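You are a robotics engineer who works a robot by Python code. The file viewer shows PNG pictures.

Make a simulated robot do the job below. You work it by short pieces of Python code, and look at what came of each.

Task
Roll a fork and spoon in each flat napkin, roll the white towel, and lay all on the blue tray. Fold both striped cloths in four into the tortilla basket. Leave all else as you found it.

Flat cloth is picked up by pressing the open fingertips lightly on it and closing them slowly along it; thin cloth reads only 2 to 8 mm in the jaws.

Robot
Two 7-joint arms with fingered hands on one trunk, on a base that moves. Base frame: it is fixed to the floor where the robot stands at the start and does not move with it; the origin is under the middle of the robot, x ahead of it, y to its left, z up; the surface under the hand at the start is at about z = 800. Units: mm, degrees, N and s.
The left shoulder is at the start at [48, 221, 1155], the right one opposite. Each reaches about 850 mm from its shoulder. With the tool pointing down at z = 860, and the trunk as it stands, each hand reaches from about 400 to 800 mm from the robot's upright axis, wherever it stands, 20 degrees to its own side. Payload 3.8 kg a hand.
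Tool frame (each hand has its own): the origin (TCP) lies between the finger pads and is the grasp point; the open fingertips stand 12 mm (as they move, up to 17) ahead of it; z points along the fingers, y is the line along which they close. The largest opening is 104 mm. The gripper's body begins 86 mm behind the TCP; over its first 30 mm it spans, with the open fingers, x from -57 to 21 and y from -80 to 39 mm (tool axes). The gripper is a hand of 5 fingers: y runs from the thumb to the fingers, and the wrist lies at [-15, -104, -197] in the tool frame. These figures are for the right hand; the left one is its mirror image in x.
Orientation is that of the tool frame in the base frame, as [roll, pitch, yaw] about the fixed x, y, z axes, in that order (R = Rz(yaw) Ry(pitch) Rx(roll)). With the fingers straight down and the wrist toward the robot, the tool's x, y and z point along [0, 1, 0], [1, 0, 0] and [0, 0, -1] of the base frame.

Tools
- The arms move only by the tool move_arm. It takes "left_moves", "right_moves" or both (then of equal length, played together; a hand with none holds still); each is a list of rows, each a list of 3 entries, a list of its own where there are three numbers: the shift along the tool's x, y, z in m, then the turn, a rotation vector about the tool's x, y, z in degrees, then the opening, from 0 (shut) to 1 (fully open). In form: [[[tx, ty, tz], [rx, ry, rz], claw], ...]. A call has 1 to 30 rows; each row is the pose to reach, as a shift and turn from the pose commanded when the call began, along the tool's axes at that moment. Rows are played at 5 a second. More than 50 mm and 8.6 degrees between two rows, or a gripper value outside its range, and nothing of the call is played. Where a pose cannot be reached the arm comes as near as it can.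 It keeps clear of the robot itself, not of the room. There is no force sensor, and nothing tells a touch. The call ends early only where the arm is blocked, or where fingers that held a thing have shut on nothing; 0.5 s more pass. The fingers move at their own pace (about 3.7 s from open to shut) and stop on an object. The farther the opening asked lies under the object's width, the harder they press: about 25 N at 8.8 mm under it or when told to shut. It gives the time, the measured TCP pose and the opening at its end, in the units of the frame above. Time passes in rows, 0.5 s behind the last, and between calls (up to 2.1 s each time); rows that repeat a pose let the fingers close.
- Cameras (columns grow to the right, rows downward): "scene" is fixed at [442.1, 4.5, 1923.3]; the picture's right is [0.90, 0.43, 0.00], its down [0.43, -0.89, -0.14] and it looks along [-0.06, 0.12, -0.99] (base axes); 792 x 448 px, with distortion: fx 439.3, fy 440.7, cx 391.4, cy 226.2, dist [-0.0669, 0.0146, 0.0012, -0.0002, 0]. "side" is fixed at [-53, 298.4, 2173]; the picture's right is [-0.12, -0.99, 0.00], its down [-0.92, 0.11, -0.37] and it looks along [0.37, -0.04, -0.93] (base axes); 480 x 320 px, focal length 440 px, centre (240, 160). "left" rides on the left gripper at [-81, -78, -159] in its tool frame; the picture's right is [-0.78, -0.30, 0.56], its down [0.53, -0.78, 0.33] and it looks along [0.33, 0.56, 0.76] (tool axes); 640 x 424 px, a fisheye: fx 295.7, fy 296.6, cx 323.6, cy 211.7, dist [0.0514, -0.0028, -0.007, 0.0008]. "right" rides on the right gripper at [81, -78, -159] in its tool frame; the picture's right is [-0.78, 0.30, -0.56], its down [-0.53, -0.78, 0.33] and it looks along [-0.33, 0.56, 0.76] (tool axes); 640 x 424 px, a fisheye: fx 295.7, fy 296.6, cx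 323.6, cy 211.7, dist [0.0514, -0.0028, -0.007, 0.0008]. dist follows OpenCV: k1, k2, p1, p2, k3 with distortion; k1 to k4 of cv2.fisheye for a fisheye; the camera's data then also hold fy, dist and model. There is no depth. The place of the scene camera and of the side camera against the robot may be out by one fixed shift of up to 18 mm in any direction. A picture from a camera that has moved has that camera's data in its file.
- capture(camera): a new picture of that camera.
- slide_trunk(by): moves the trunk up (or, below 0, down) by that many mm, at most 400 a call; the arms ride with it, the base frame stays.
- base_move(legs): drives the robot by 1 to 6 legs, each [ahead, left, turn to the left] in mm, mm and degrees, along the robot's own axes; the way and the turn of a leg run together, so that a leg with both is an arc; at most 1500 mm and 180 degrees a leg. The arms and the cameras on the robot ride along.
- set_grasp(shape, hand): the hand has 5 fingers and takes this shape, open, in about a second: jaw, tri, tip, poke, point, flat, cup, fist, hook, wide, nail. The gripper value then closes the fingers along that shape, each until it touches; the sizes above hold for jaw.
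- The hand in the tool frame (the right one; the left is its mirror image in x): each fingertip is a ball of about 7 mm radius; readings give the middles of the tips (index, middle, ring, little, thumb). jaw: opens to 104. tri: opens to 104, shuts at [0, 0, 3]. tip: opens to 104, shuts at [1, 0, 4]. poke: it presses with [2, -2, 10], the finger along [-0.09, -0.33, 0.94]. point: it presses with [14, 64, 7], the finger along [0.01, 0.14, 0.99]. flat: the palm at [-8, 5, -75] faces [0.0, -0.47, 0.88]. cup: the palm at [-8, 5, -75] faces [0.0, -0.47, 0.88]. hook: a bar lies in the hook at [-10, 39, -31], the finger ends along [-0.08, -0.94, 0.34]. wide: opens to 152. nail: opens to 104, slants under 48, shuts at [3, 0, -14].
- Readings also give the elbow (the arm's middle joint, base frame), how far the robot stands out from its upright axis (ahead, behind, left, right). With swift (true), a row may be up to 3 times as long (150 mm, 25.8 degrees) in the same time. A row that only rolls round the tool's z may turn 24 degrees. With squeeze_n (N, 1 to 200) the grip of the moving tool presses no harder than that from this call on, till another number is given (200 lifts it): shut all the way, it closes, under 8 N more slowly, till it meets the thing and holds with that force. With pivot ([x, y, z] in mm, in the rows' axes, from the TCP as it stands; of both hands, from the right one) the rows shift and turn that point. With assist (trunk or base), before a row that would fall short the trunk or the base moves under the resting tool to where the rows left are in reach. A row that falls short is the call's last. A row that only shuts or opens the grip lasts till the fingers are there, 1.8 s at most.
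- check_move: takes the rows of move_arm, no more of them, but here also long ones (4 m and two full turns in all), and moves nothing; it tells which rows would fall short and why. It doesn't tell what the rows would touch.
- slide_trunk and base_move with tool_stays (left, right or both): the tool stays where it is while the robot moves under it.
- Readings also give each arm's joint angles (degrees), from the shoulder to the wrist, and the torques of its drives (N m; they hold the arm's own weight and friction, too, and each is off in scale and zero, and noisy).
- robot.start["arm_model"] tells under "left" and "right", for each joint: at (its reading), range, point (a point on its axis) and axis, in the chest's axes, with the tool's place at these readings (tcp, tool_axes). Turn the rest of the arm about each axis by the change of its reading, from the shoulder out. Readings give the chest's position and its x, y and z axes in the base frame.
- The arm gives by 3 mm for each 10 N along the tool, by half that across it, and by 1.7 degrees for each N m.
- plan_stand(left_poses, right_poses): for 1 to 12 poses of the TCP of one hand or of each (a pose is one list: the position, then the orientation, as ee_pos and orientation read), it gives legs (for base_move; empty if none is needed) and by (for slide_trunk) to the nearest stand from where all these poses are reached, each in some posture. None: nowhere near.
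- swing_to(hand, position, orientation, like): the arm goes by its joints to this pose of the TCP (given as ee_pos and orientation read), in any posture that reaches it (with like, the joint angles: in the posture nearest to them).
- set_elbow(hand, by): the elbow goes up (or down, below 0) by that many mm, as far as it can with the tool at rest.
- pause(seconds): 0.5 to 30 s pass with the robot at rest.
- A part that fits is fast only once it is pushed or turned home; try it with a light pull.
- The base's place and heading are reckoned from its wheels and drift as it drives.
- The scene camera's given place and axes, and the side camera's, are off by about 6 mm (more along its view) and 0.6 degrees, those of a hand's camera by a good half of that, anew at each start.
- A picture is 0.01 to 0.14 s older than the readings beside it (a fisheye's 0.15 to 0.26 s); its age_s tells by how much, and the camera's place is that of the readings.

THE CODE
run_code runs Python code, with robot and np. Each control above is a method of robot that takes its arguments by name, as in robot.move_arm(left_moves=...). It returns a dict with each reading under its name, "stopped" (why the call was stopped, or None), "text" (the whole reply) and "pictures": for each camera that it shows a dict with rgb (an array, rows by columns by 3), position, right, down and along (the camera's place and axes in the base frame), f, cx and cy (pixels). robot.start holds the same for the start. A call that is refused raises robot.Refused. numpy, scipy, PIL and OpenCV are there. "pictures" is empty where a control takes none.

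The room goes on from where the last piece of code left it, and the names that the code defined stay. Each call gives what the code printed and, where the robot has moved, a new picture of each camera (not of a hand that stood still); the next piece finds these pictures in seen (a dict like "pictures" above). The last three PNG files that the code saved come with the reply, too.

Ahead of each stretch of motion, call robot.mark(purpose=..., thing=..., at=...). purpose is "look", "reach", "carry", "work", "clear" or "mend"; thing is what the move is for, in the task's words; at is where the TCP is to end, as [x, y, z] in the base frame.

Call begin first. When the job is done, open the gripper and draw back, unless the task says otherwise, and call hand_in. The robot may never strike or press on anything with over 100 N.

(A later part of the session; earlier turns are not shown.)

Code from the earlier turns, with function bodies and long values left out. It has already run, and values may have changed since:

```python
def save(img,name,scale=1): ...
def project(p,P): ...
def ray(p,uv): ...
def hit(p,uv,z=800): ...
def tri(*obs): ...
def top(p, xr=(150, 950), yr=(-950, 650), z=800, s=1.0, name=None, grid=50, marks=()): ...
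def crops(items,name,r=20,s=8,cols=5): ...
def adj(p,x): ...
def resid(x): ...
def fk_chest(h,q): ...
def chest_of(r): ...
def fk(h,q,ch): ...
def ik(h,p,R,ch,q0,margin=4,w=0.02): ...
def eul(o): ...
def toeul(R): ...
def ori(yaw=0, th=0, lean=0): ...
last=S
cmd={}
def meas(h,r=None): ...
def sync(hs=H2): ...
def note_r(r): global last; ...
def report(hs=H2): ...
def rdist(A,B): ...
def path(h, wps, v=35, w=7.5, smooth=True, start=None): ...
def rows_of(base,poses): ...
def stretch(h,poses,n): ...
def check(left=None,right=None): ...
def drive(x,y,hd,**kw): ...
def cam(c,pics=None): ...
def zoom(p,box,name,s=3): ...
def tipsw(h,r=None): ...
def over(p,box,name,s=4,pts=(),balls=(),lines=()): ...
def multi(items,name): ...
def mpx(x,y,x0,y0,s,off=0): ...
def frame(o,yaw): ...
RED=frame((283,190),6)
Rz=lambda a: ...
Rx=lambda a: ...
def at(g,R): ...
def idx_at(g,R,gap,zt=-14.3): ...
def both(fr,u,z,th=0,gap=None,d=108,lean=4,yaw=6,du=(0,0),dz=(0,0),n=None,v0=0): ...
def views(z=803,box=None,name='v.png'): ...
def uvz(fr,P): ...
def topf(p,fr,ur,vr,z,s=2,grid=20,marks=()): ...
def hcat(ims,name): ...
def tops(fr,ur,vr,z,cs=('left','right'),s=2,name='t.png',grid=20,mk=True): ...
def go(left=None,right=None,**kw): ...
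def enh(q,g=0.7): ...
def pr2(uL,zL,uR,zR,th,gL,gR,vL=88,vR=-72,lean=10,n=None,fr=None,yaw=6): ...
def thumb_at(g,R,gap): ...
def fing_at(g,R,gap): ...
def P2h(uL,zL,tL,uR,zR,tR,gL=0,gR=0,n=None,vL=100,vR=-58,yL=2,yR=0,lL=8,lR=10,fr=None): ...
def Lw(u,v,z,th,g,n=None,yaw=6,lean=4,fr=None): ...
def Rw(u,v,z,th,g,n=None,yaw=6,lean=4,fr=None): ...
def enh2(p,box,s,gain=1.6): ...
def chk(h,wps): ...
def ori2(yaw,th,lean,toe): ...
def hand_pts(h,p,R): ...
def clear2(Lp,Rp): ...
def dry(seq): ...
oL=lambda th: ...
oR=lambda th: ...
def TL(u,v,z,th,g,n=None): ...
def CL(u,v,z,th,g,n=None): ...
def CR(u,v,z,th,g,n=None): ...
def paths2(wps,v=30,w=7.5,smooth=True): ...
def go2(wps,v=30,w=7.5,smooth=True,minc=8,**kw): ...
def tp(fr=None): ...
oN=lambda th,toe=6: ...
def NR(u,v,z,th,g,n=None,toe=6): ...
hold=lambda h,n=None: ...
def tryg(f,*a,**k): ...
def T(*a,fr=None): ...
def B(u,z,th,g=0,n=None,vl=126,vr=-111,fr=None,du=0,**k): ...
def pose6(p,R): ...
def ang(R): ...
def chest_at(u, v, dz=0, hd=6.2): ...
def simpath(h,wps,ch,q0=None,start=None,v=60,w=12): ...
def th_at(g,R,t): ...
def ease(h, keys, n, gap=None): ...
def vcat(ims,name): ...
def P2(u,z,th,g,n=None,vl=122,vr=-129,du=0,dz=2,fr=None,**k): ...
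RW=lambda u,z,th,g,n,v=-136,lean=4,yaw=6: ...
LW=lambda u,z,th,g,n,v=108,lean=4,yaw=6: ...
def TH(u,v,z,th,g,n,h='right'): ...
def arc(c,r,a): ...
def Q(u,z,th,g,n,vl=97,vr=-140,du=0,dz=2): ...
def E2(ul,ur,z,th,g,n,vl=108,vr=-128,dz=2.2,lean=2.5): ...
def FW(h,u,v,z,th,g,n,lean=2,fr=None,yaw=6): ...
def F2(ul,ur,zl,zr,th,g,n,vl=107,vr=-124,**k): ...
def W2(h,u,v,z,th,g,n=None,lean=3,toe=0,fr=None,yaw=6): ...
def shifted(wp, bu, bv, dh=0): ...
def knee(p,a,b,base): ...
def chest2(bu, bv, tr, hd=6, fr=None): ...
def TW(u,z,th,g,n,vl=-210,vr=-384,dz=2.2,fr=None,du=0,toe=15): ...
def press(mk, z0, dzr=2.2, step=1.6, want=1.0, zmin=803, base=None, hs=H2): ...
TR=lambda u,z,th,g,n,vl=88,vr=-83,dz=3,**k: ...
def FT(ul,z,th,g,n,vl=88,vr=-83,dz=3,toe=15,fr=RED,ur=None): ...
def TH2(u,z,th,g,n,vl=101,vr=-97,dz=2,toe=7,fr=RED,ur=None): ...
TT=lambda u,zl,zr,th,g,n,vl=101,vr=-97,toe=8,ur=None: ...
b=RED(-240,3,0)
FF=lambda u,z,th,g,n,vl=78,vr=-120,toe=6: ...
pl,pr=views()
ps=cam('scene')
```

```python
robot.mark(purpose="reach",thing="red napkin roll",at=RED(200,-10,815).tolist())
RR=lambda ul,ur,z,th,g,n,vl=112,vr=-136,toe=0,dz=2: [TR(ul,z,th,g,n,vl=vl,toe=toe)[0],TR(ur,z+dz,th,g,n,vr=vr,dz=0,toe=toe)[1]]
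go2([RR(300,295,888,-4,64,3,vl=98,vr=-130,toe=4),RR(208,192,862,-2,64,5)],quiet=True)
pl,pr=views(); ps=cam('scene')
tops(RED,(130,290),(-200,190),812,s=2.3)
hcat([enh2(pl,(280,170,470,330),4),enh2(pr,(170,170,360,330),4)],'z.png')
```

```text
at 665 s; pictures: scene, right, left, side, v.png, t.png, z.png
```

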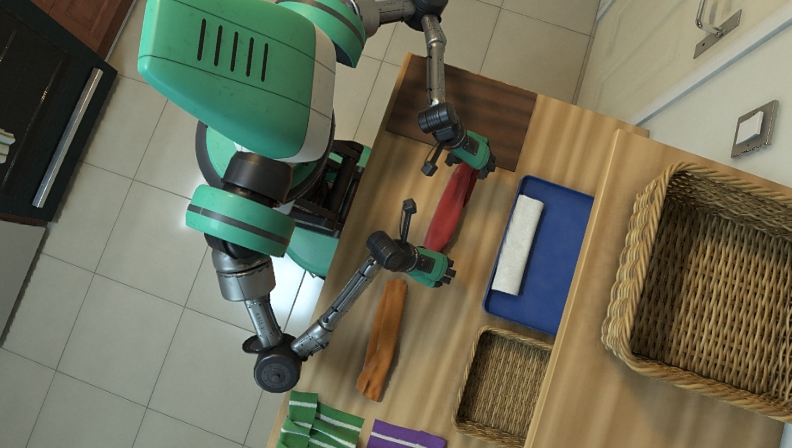

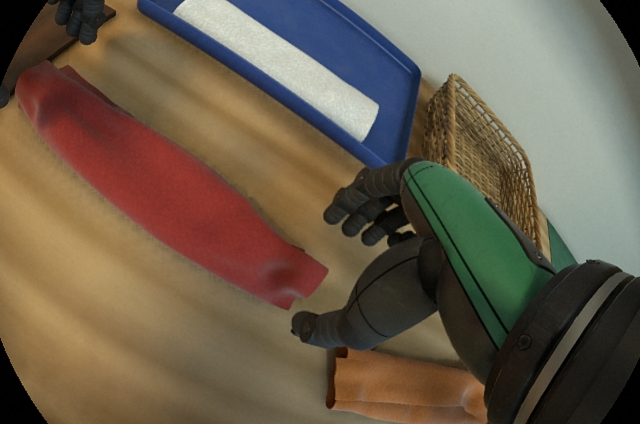

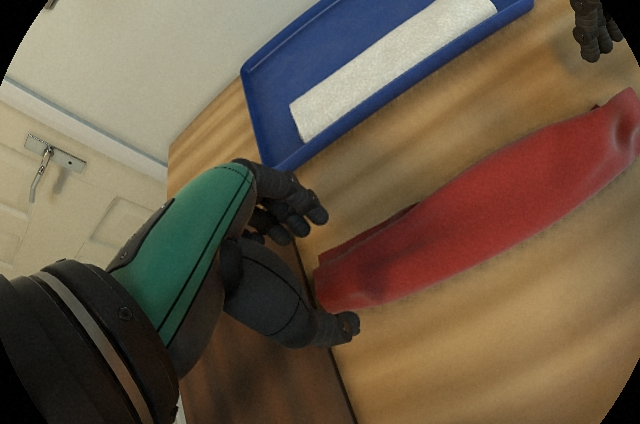

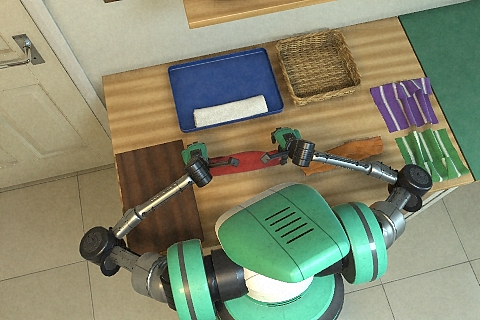

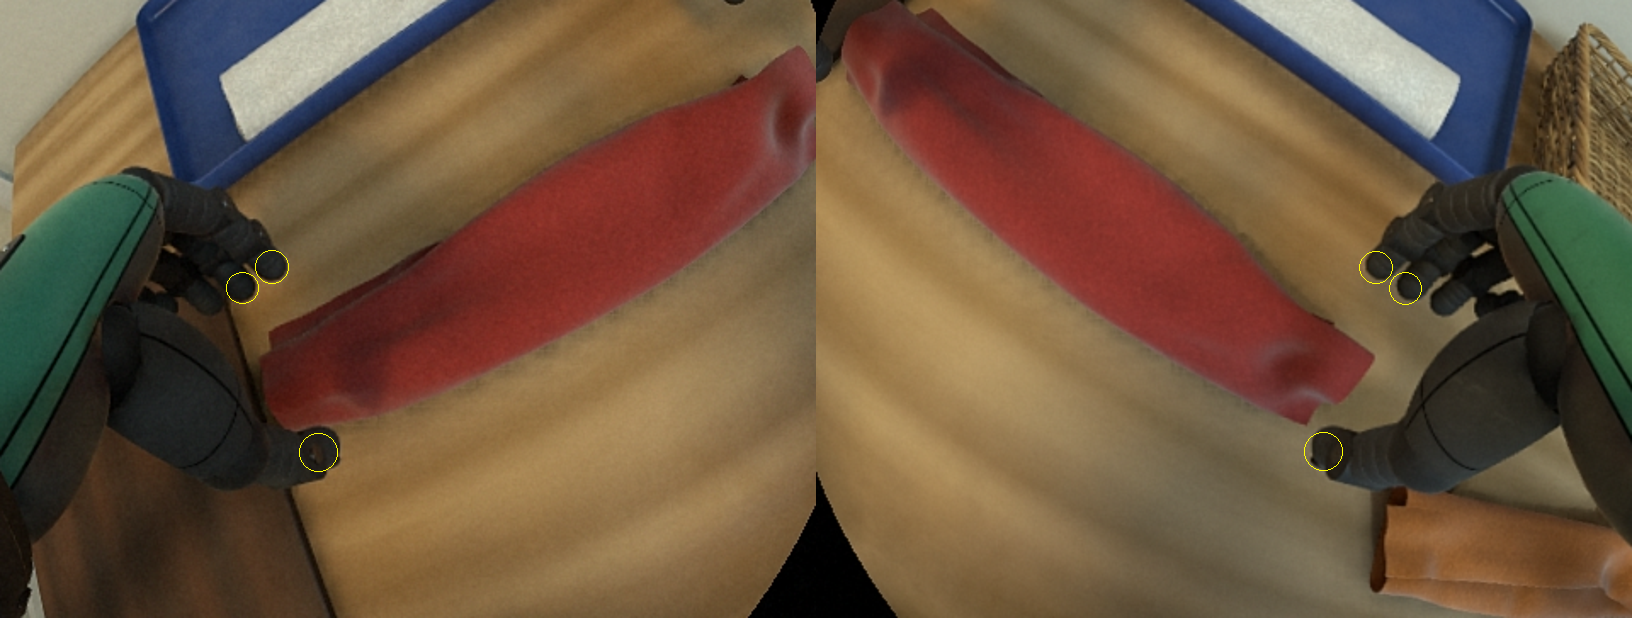

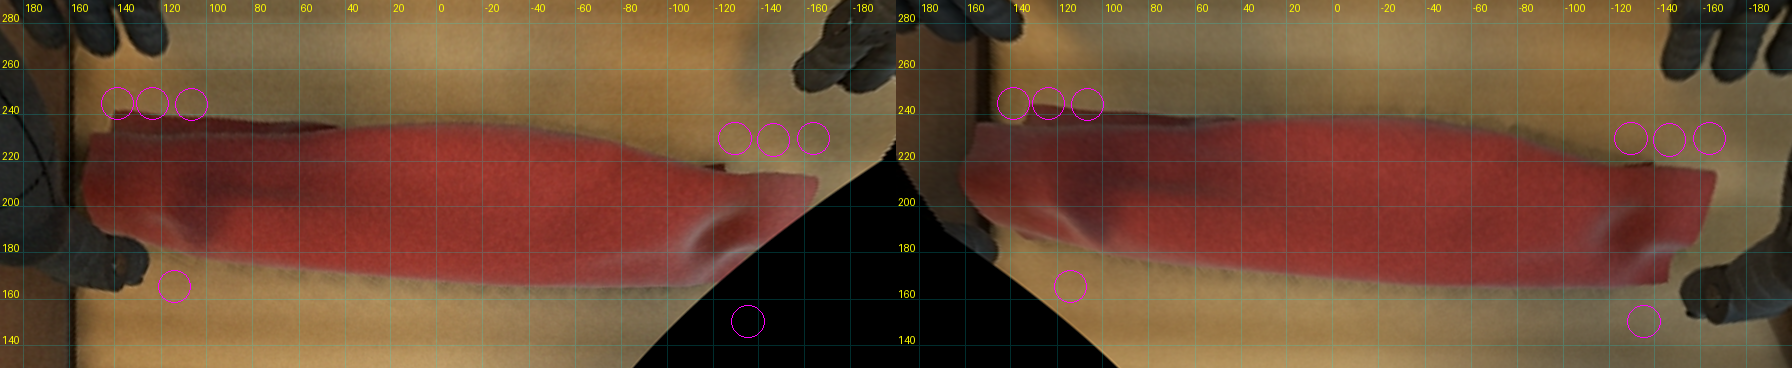

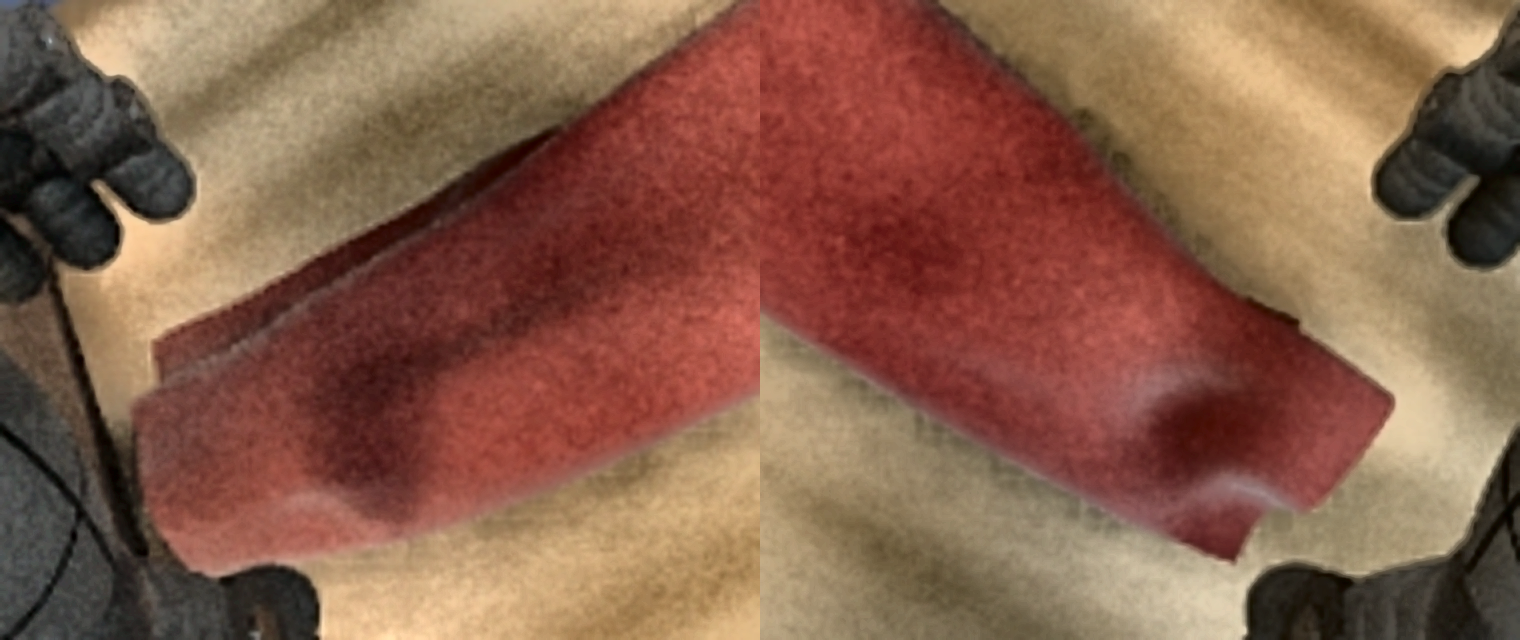

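```python
R3=lambda ul,ur,z,th,g,n: RR(ul,ur,z,th,g,n,vl=121,vr=-135)
go2([R3(210,193,835,1,62,3),R3(210,193,816,1.5,62,2),R3(210,193,811.0,1.5,62,2)],quiet=True,squeeze_n=5)
report()
go2([R3(208,192,811,2,0,1),R3(207,191,811,2,0,6)],quiet=True,squeeze_n=5)
tp(RED); print(last['left_finger_gap'],last['right_finger_gap'])
pl,pr=views()
```

```text
left t 666.5 pos [477.5 332.7 810.6] err [-1.7  0.4 -0.4] rot err [-0.  -0.5 -0.1] gap 61.9 
   q [49.6, 52.8, -60.1, 132.7, 24.2, -83.1, 69.2] elb [195.8, 622.0, 968.1] 
   tq [9.31, 3.27, 5.76, 2.68, -0.81, 0.26, -0.01] 
   tips [[-5.8, 37.9, 4.0], [11.7, 37.9, 3.6], [26.5, 37.7, 0.3], [42.9, 39.8, -12.1], [0.6, -39.3, 3.6]]
right t 666.5 pos [489.2  76.1 813.5] err [0.1 0.2 0.5] rot err [-0.1  0.1  0.2] gap 62.3 
   q [45.1, 57.1, -55.9, 136.3, 25.6, -81.6, 68.7] elb [269.1, -266.0, 974.0] 
   tq [5.73, 4.63, 7.64, 1.39, -0.8, 0.07, 0.04] 
   tips [[6.2, 37.9, 3.5], [-10.9, 37.2, 3.9], [-28.0, 38.9, -0.4], [-41.1, 36.7, -11.2], [0.1, -39.3, 3.2]]
left [[217.4, 116.2, 807.1], [218.0, 133.2, 807.8], [217.9, 148.6, 811.3], [183.7, 120.9, 807.4]]
right [[203.7, -128.0, 810.2], [201.8, -145.6, 808.8], [200.4, -161.3, 811.5], [171.5, -134.6, 809.4]]
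16.0 16.3
at 668 s; pictures: scene, right, left, side, v.png
```

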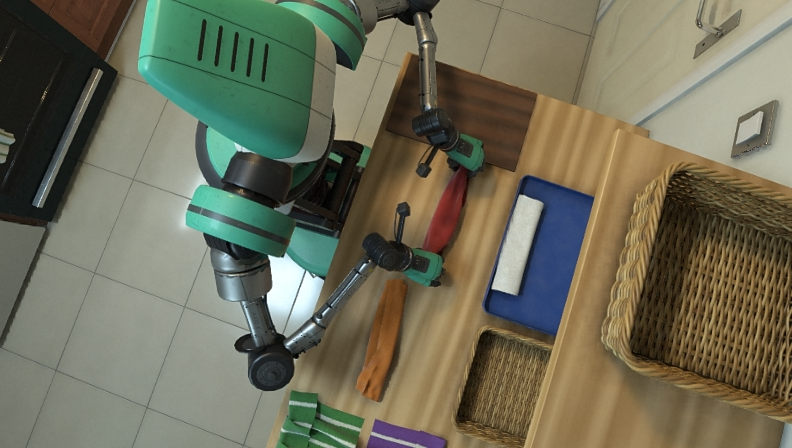

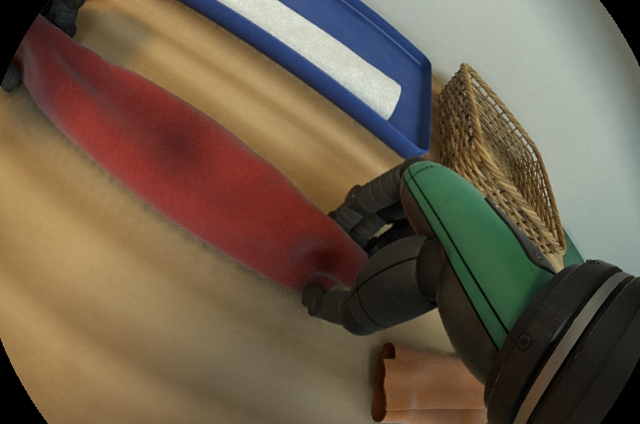

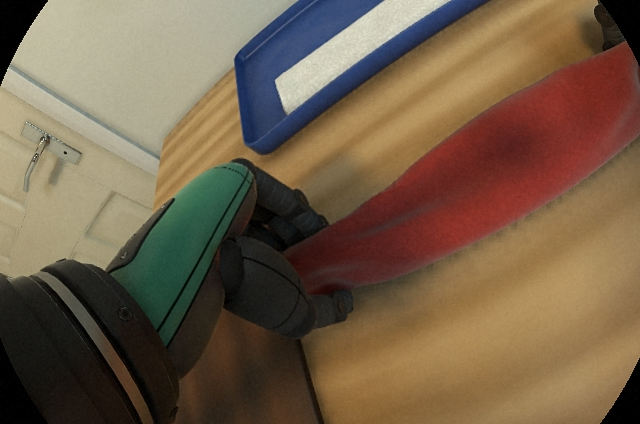

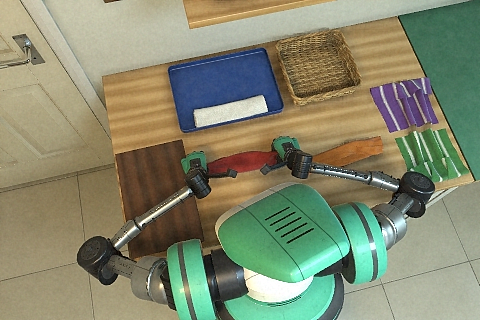

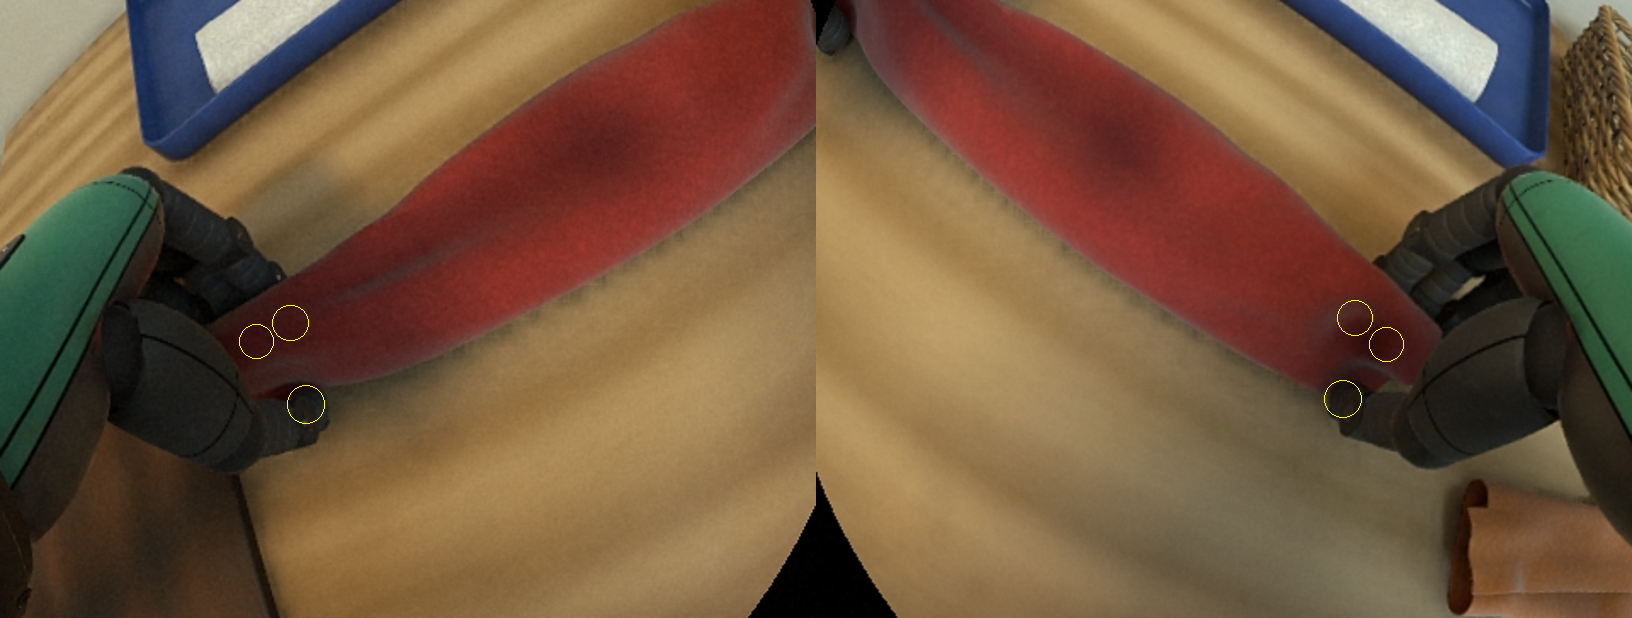

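```python
robot.mark(purpose="carry",thing="red napkin roll",at=RED(566,-20,820).tolist())
go2([R3(207,191,811.3,2,0,3),R3(207,191,816,2,0,2),R3(216,204,850,4,0,3),R3(240,232,885,8,0,3)],quiet=True,squeeze_n=9)
tp(RED); print(last['left_finger_gap'],last['right_finger_gap'])
pl,pr=views(); ps=cam('scene'); zoom(ps,(400,130,540,300),'z.png',5)
```

```text
left [[241.7, 114.4, 881.9], [242.0, 131.9, 881.0], [238.3, 148.0, 882.7], [225.6, 121.7, 878.9]]
right [[235.1, -127.4, 884.3], [232.5, -145.3, 883.6], [232.1, -161.6, 885.1], [223.4, -136.1, 882.5]]
0.0 0.0
at 672 s; pictures: scene, right, left, side, v.png, z.png
```

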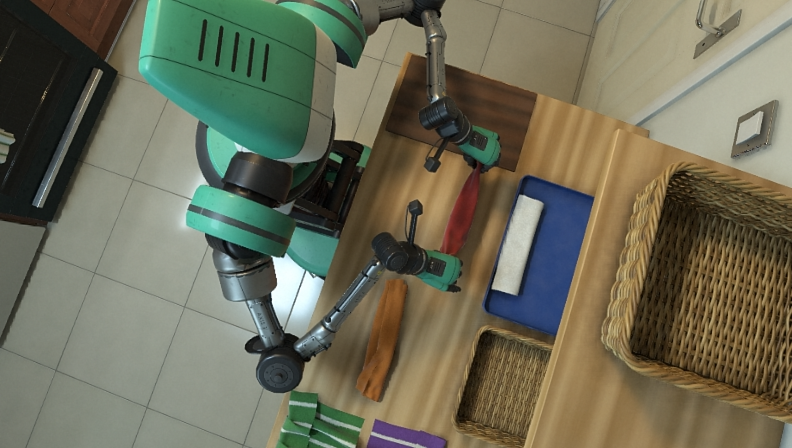

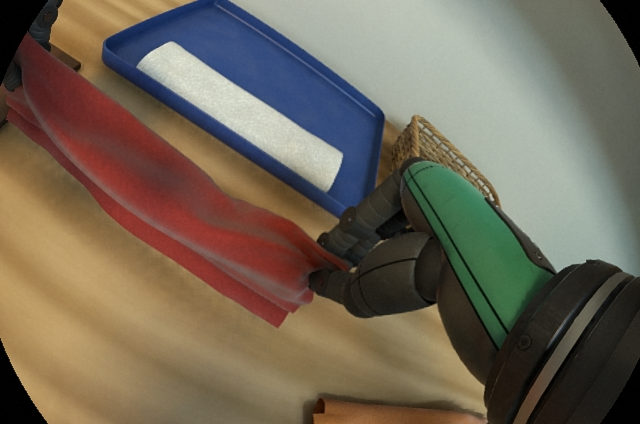

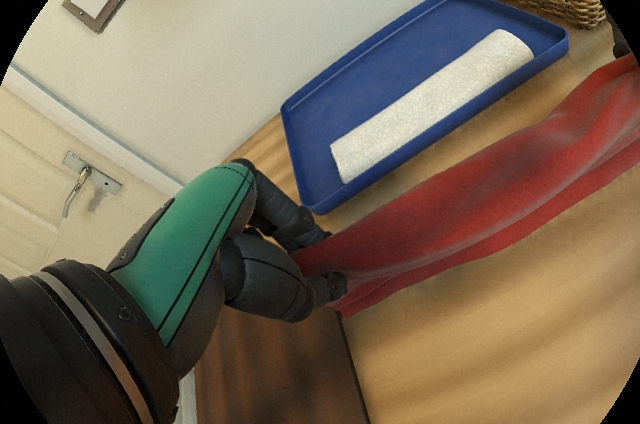

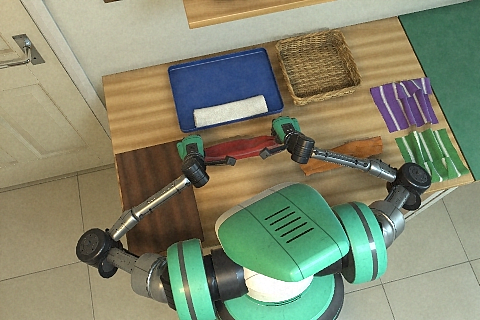

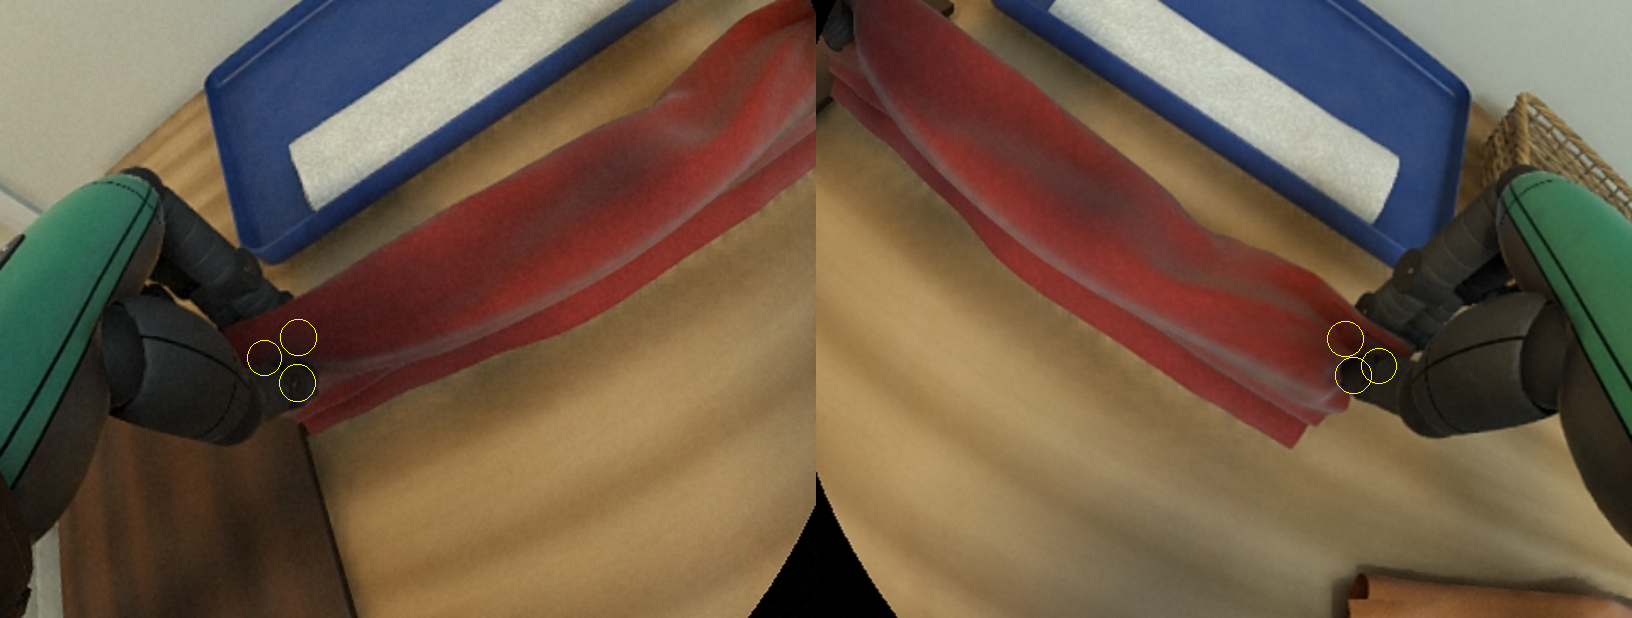

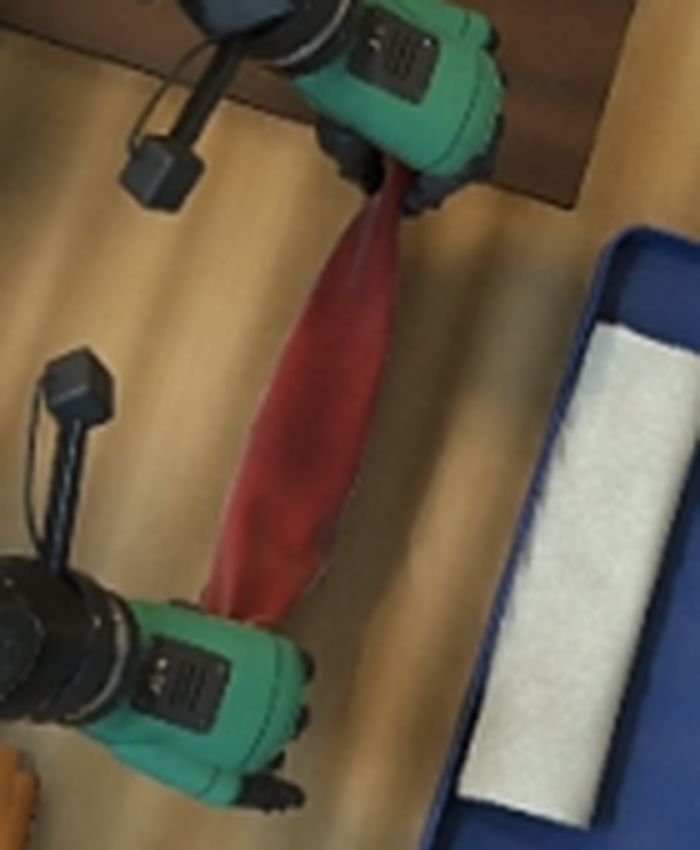

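```python
print(T((pl,(342,317)),(pr,(9,117))))
R4=lambda u,z,th,g,n,du=0: RR(u+du,u-du,z,th,g,n,vl=110,vr=-146)
go2([RR(262,256,925,12,0,3,vl=119,vr=-137),RR(310,308,945,16,0,3,vl=114,vr=-142)],quiet=True,squeeze_n=10)
tp(RED); print(last['left_finger_gap'],last['right_finger_gap'])
pl,pr=views(); ps=cam('scene'); pd_=cam('side'); zoom(pd_,(160,80,320,190),'z.png',7)
```

```text
(array([236.5, 161.1, 804.4]), array([0.7, 0.7]))
left [[311.2, 107.1, 942.5], [311.4, 124.8, 942.2], [308.1, 140.5, 943.4], [295.1, 114.2, 937.6]]
right [[310.0, -133.4, 945.2], [309.3, -151.6, 944.2], [308.7, -167.9, 945.6], [300.5, -142.4, 941.8]]
0.0 0.0
at 675 s; pictures: scene, right, left, side, v.png, z.png
```

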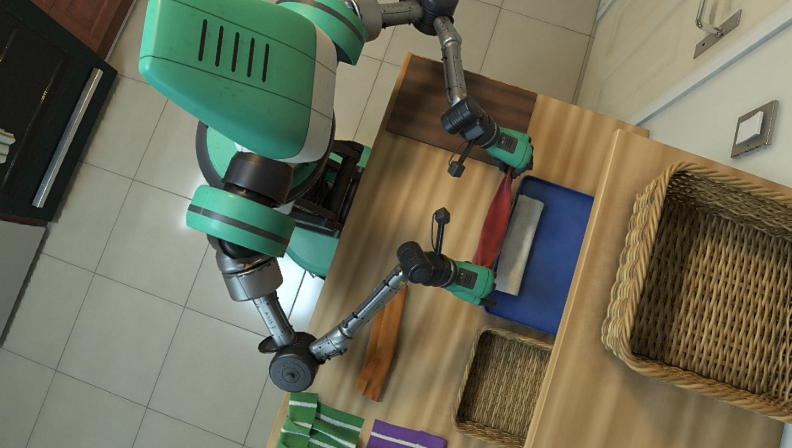

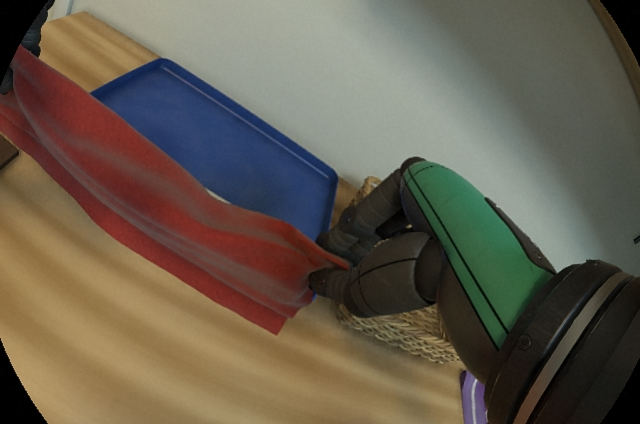

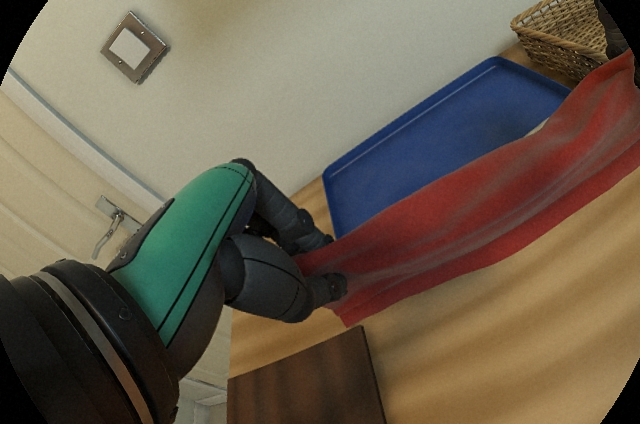

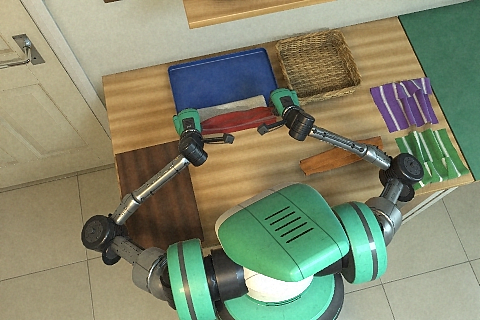

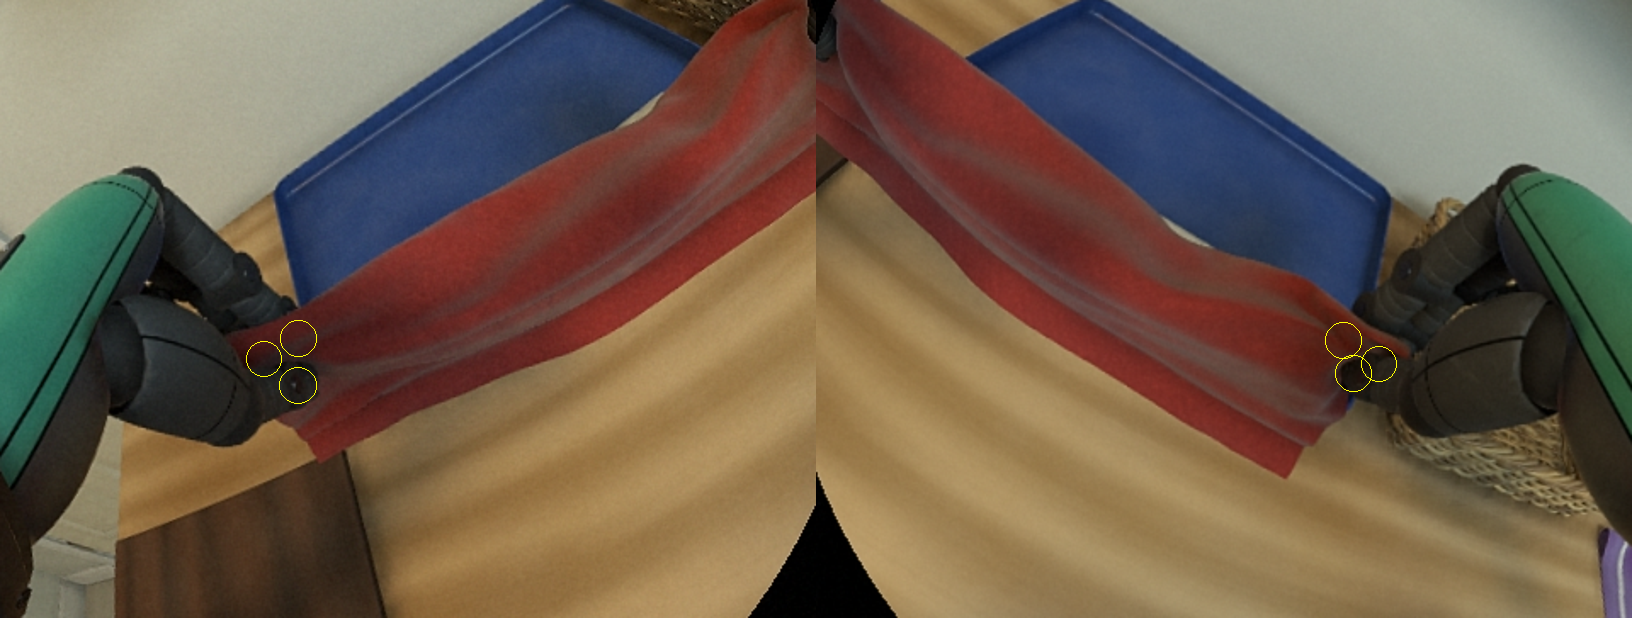

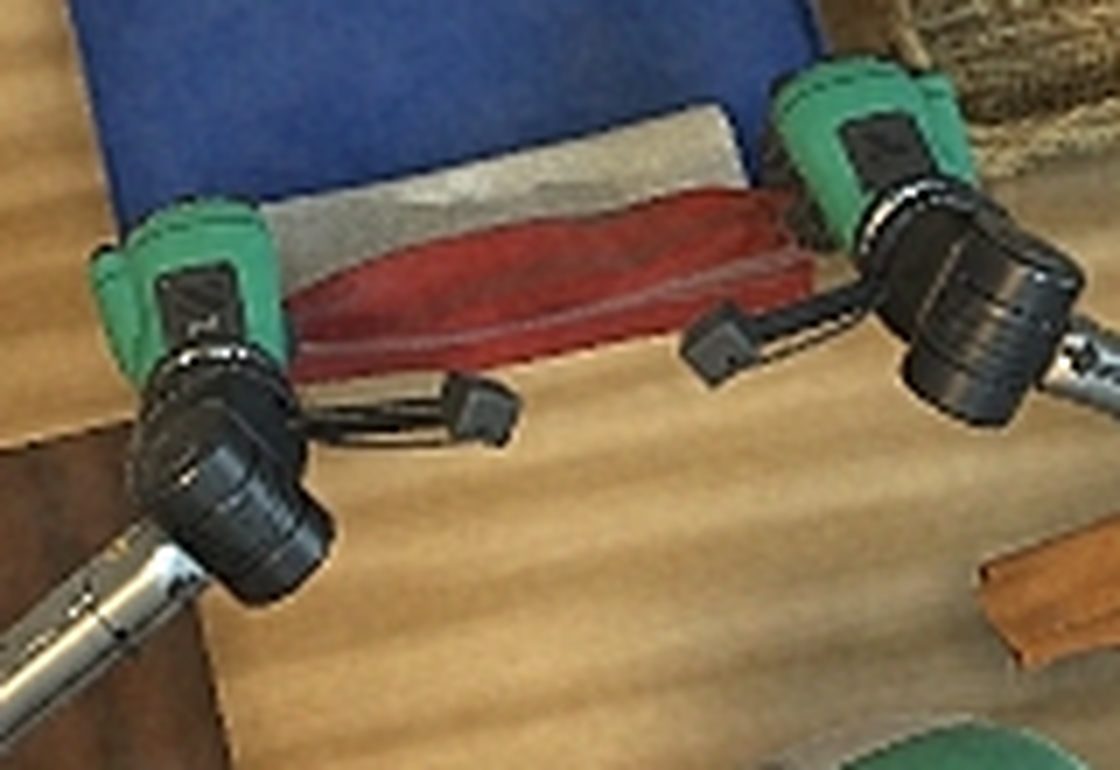

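```python
def hitu(p,uv,u,fr=RED):
    w=ray(p,uv); a=uvz(fr,p['position']); b=uvz(fr,p['position']+w); t=(u-a[0])/(b[0]-a[0]); return (a+t*(b-a)).round(0)
print(hitu(pl,(348,327),302),hitu(pr,(277,335),302))
R4=lambda u,z,th,g,n,du=0,dz=3: RR(u+du,u-du,z,th,g,n,vl=108,vr=-148,dz=dz)
go2([R4(450,945,21,0,6),R4(565,925,26,0,5),R4(596,890,27,0,4)],quiet=True,squeeze_n=10)
tp(RED); report()
pl,pr=views(); ps=cam('scene'); pd_=cam('side'); zoom(pd_,(160,35,320,145),'z.png',7)
```

```text
[302. 147. 870.] [ 302. -170.  837.]
left [[598.1, 100.7, 891.4], [598.3, 118.4, 891.1], [594.8, 134.1, 891.8], [583.1, 107.9, 883.5]]
right [[598.6, -139.5, 891.3], [598.0, -157.7, 890.2], [597.2, -174.1, 891.4], [589.5, -148.3, 886.5]]
left t 678.9 pos [862.1 359.2 893.5] err [-2.3 -0.5  3.5] rot err [ 0.2 -0.6 -0. ] gap 0.0 
   q [80.0, 9.8, -57.9, 41.8, 17.1, -36.1, 45.0] elb [359.0, 445.9, 1023.0] 
   tq [20.43, 0.72, 4.33, 3.96, -0.57, 0.66, -0.01] 
   tips [[-6.9, 3.0, 4.1], [10.8, 3.0, 4.0], [26.4, 0.2, 1.4], [43.3, 0.0, -11.4], [0.2, -13.9, 4.0]]
right t 678.9 pos [890.9 105.5 893.4] err [-0.3  0.4  0.4] rot err [0.  0.2 0.2] gap 0.0 
   q [78.4, 13.7, -52.8, 42.9, 22.8, -34.7, 36.1] elb [407.8, -65.0, 1019.0] 
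   tq [15.3, 0.85, 5.51, 2.79, -0.58, 0.41, 0.06] 
   tips [[7.9, 1.6, 3.5], [-10.3, 0.6, 3.4], [-26.6, 0.4, 1.2], [-43.2, 43.3, -11.6], [-0.9, -8.7, 3.3]]
at 679 s; pictures: scene, right, left, side, v.png, z.png
```

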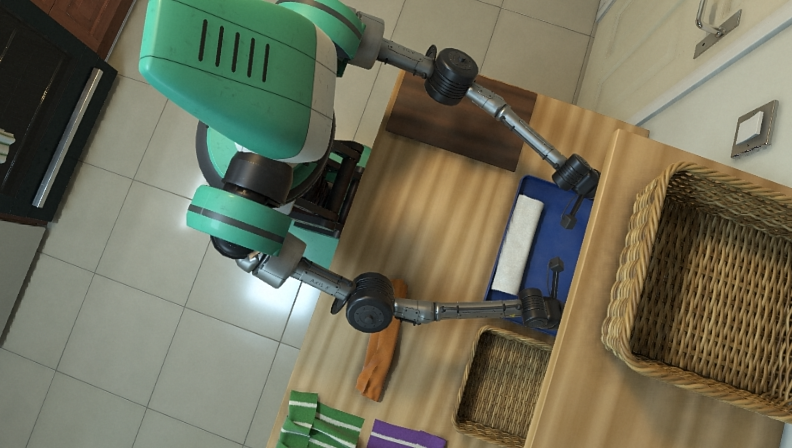

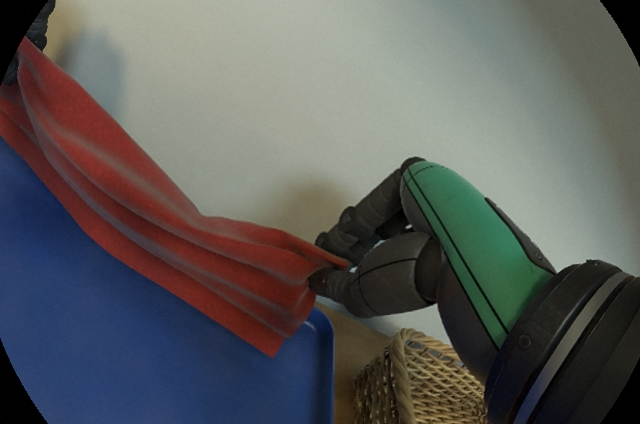

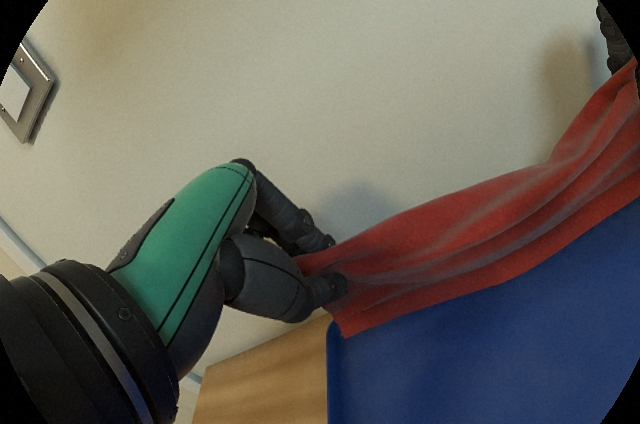

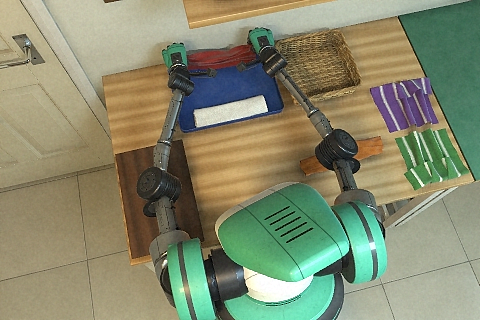

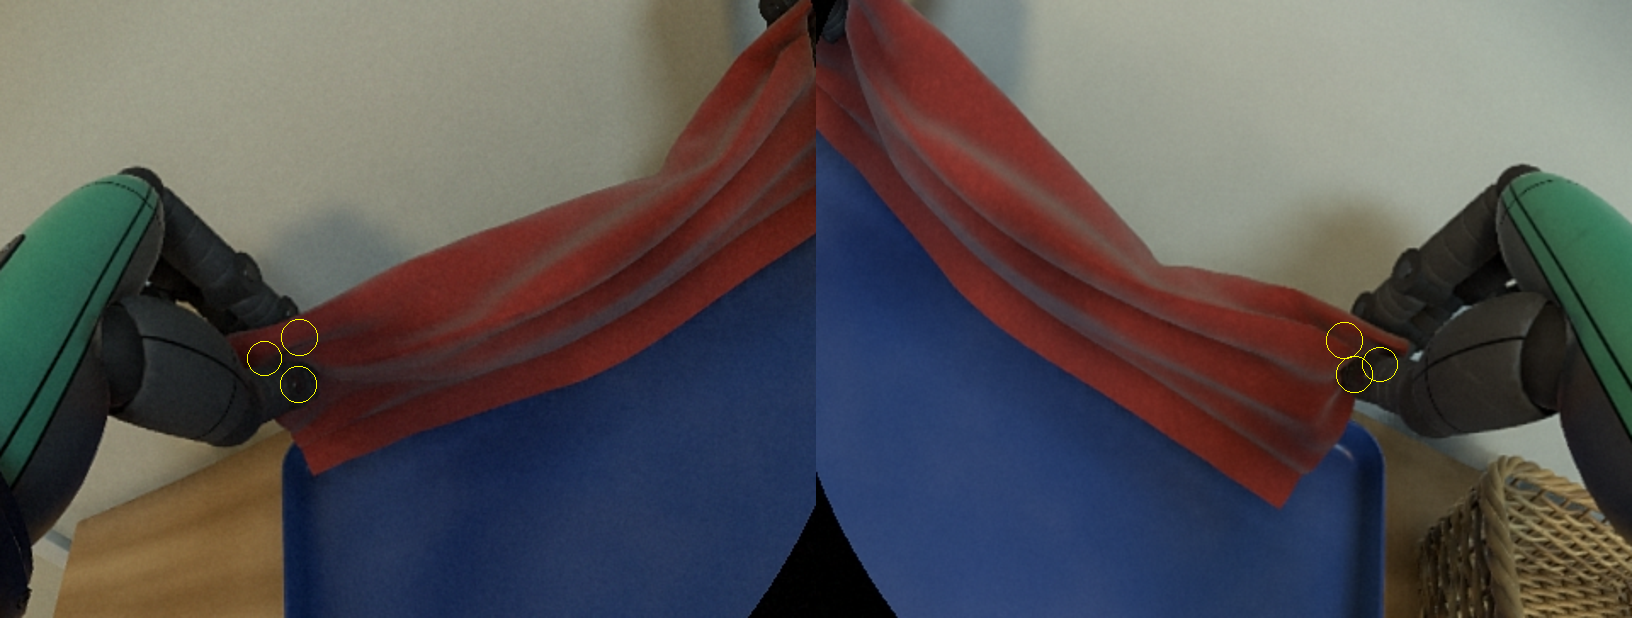

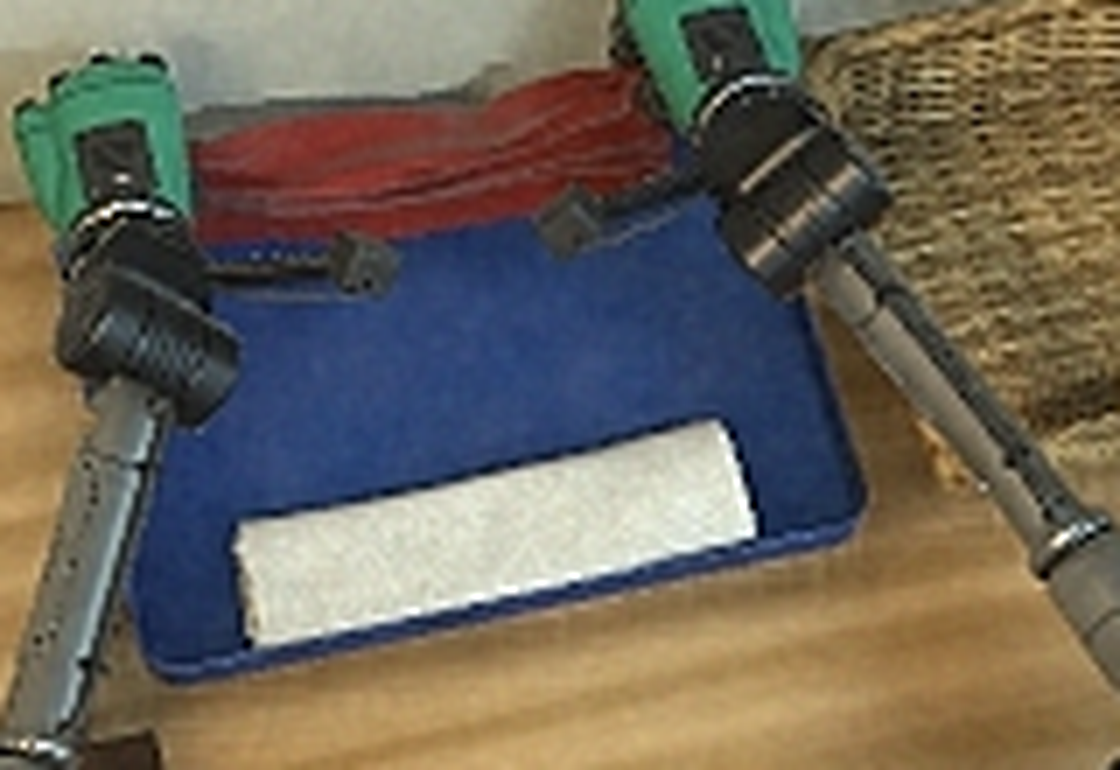

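```python
pl=cam('left'); pr=cam('right')
for z in (805,815): print(z,[uvz(RED,hit(pr,uv,z)).round(0).tolist() for uv in [(273,357),(180,297),(88,235)]],[uvz(RED,hit(pl,uv,z)).round(0).tolist() for uv in [(345,338),(500,285)]], [uvz(RED,hit(pd_,uv,z)).round(0).tolist() for uv in [(190,70),(230,67)]])
hcat([enh2(pr,(150,190,350,370),4),enh2(pl,(290,190,490,370),4)],'z.png')
```

```text
805 [[574.0, -166.0, 805.0], [587.0, -80.0, 805.0], [591.0, 6.0, 805.0]] [[604.0, 153.0, 805.0], [580.0, 16.0, 805.0]] [[601.0, 101.0, 805.0], [581.0, -45.0, 805.0]]
815 [[568.0, -161.0, 815.0], [580.0, -80.0, 815.0], [584.0, 2.0, 815.0]] [[596.0, 147.0, 815.0], [574.0, 17.0, 815.0]] [[594.0, 101.0, 815.0], [575.0, -44.0, 815.0]]
at 679 s; pictures: z.png
```

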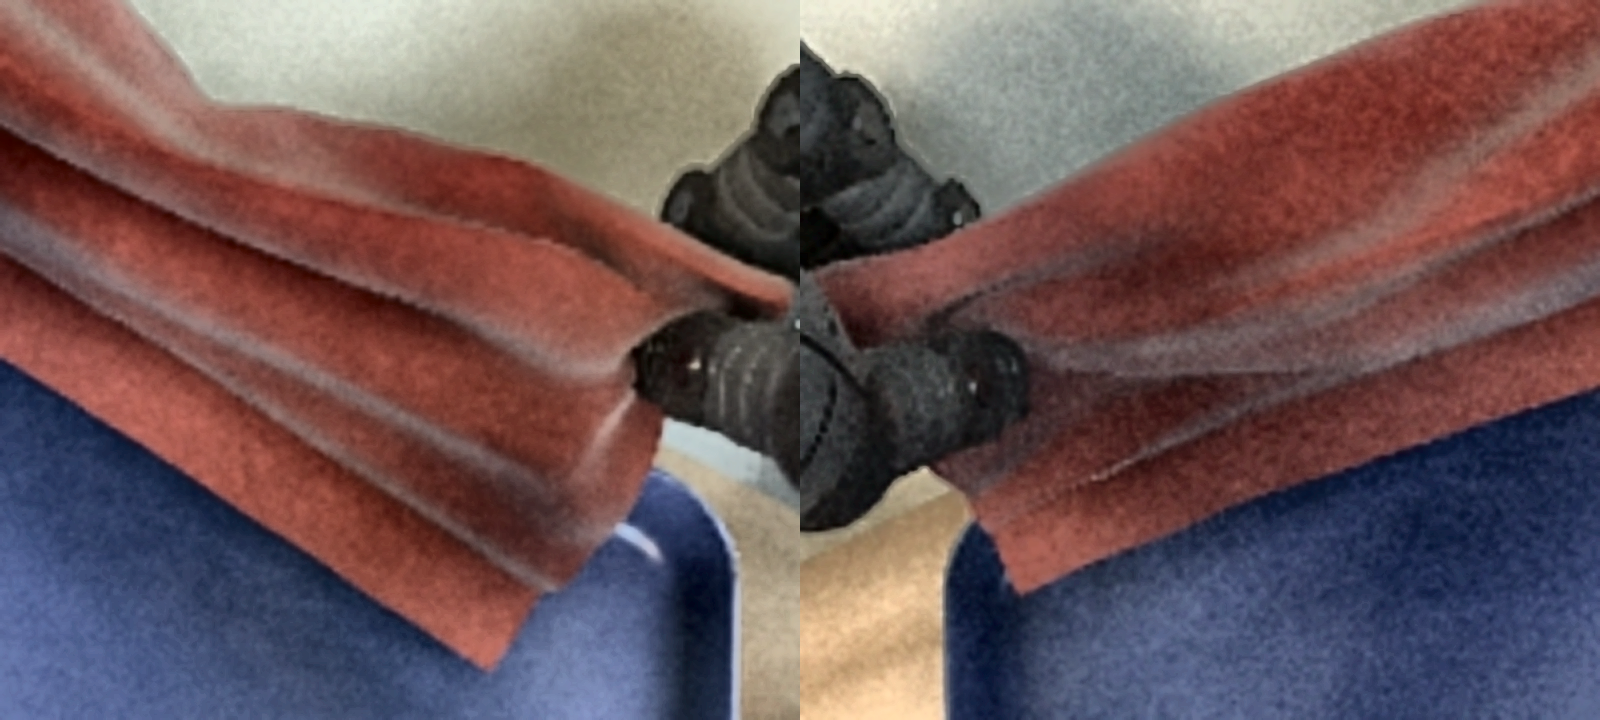

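```python
go2([R4(574,884,24,0,3),R4(552,862,18,0,3),R4(536,838,12,0,3)],quiet=True,squeeze_n=10)
tp(RED)
pl,pr=views(); pd_=cam('side'); zoom(pd_,(160,35,320,145),'z.png',7)
tops(RED,(400,660),(-230,190),812,s=2)
```

```text
left [[538.4, 101.2, 837.6], [538.5, 118.9, 837.1], [535.3, 134.6, 838.5], [522.0, 108.3, 833.7]]
right [[538.6, -140.1, 838.7], [537.7, -158.3, 837.8], [537.2, -174.7, 839.1], [528.5, -148.9, 836.3]]
at 682 s; pictures: scene, right, left, side, v.png, z.png, t.png
```

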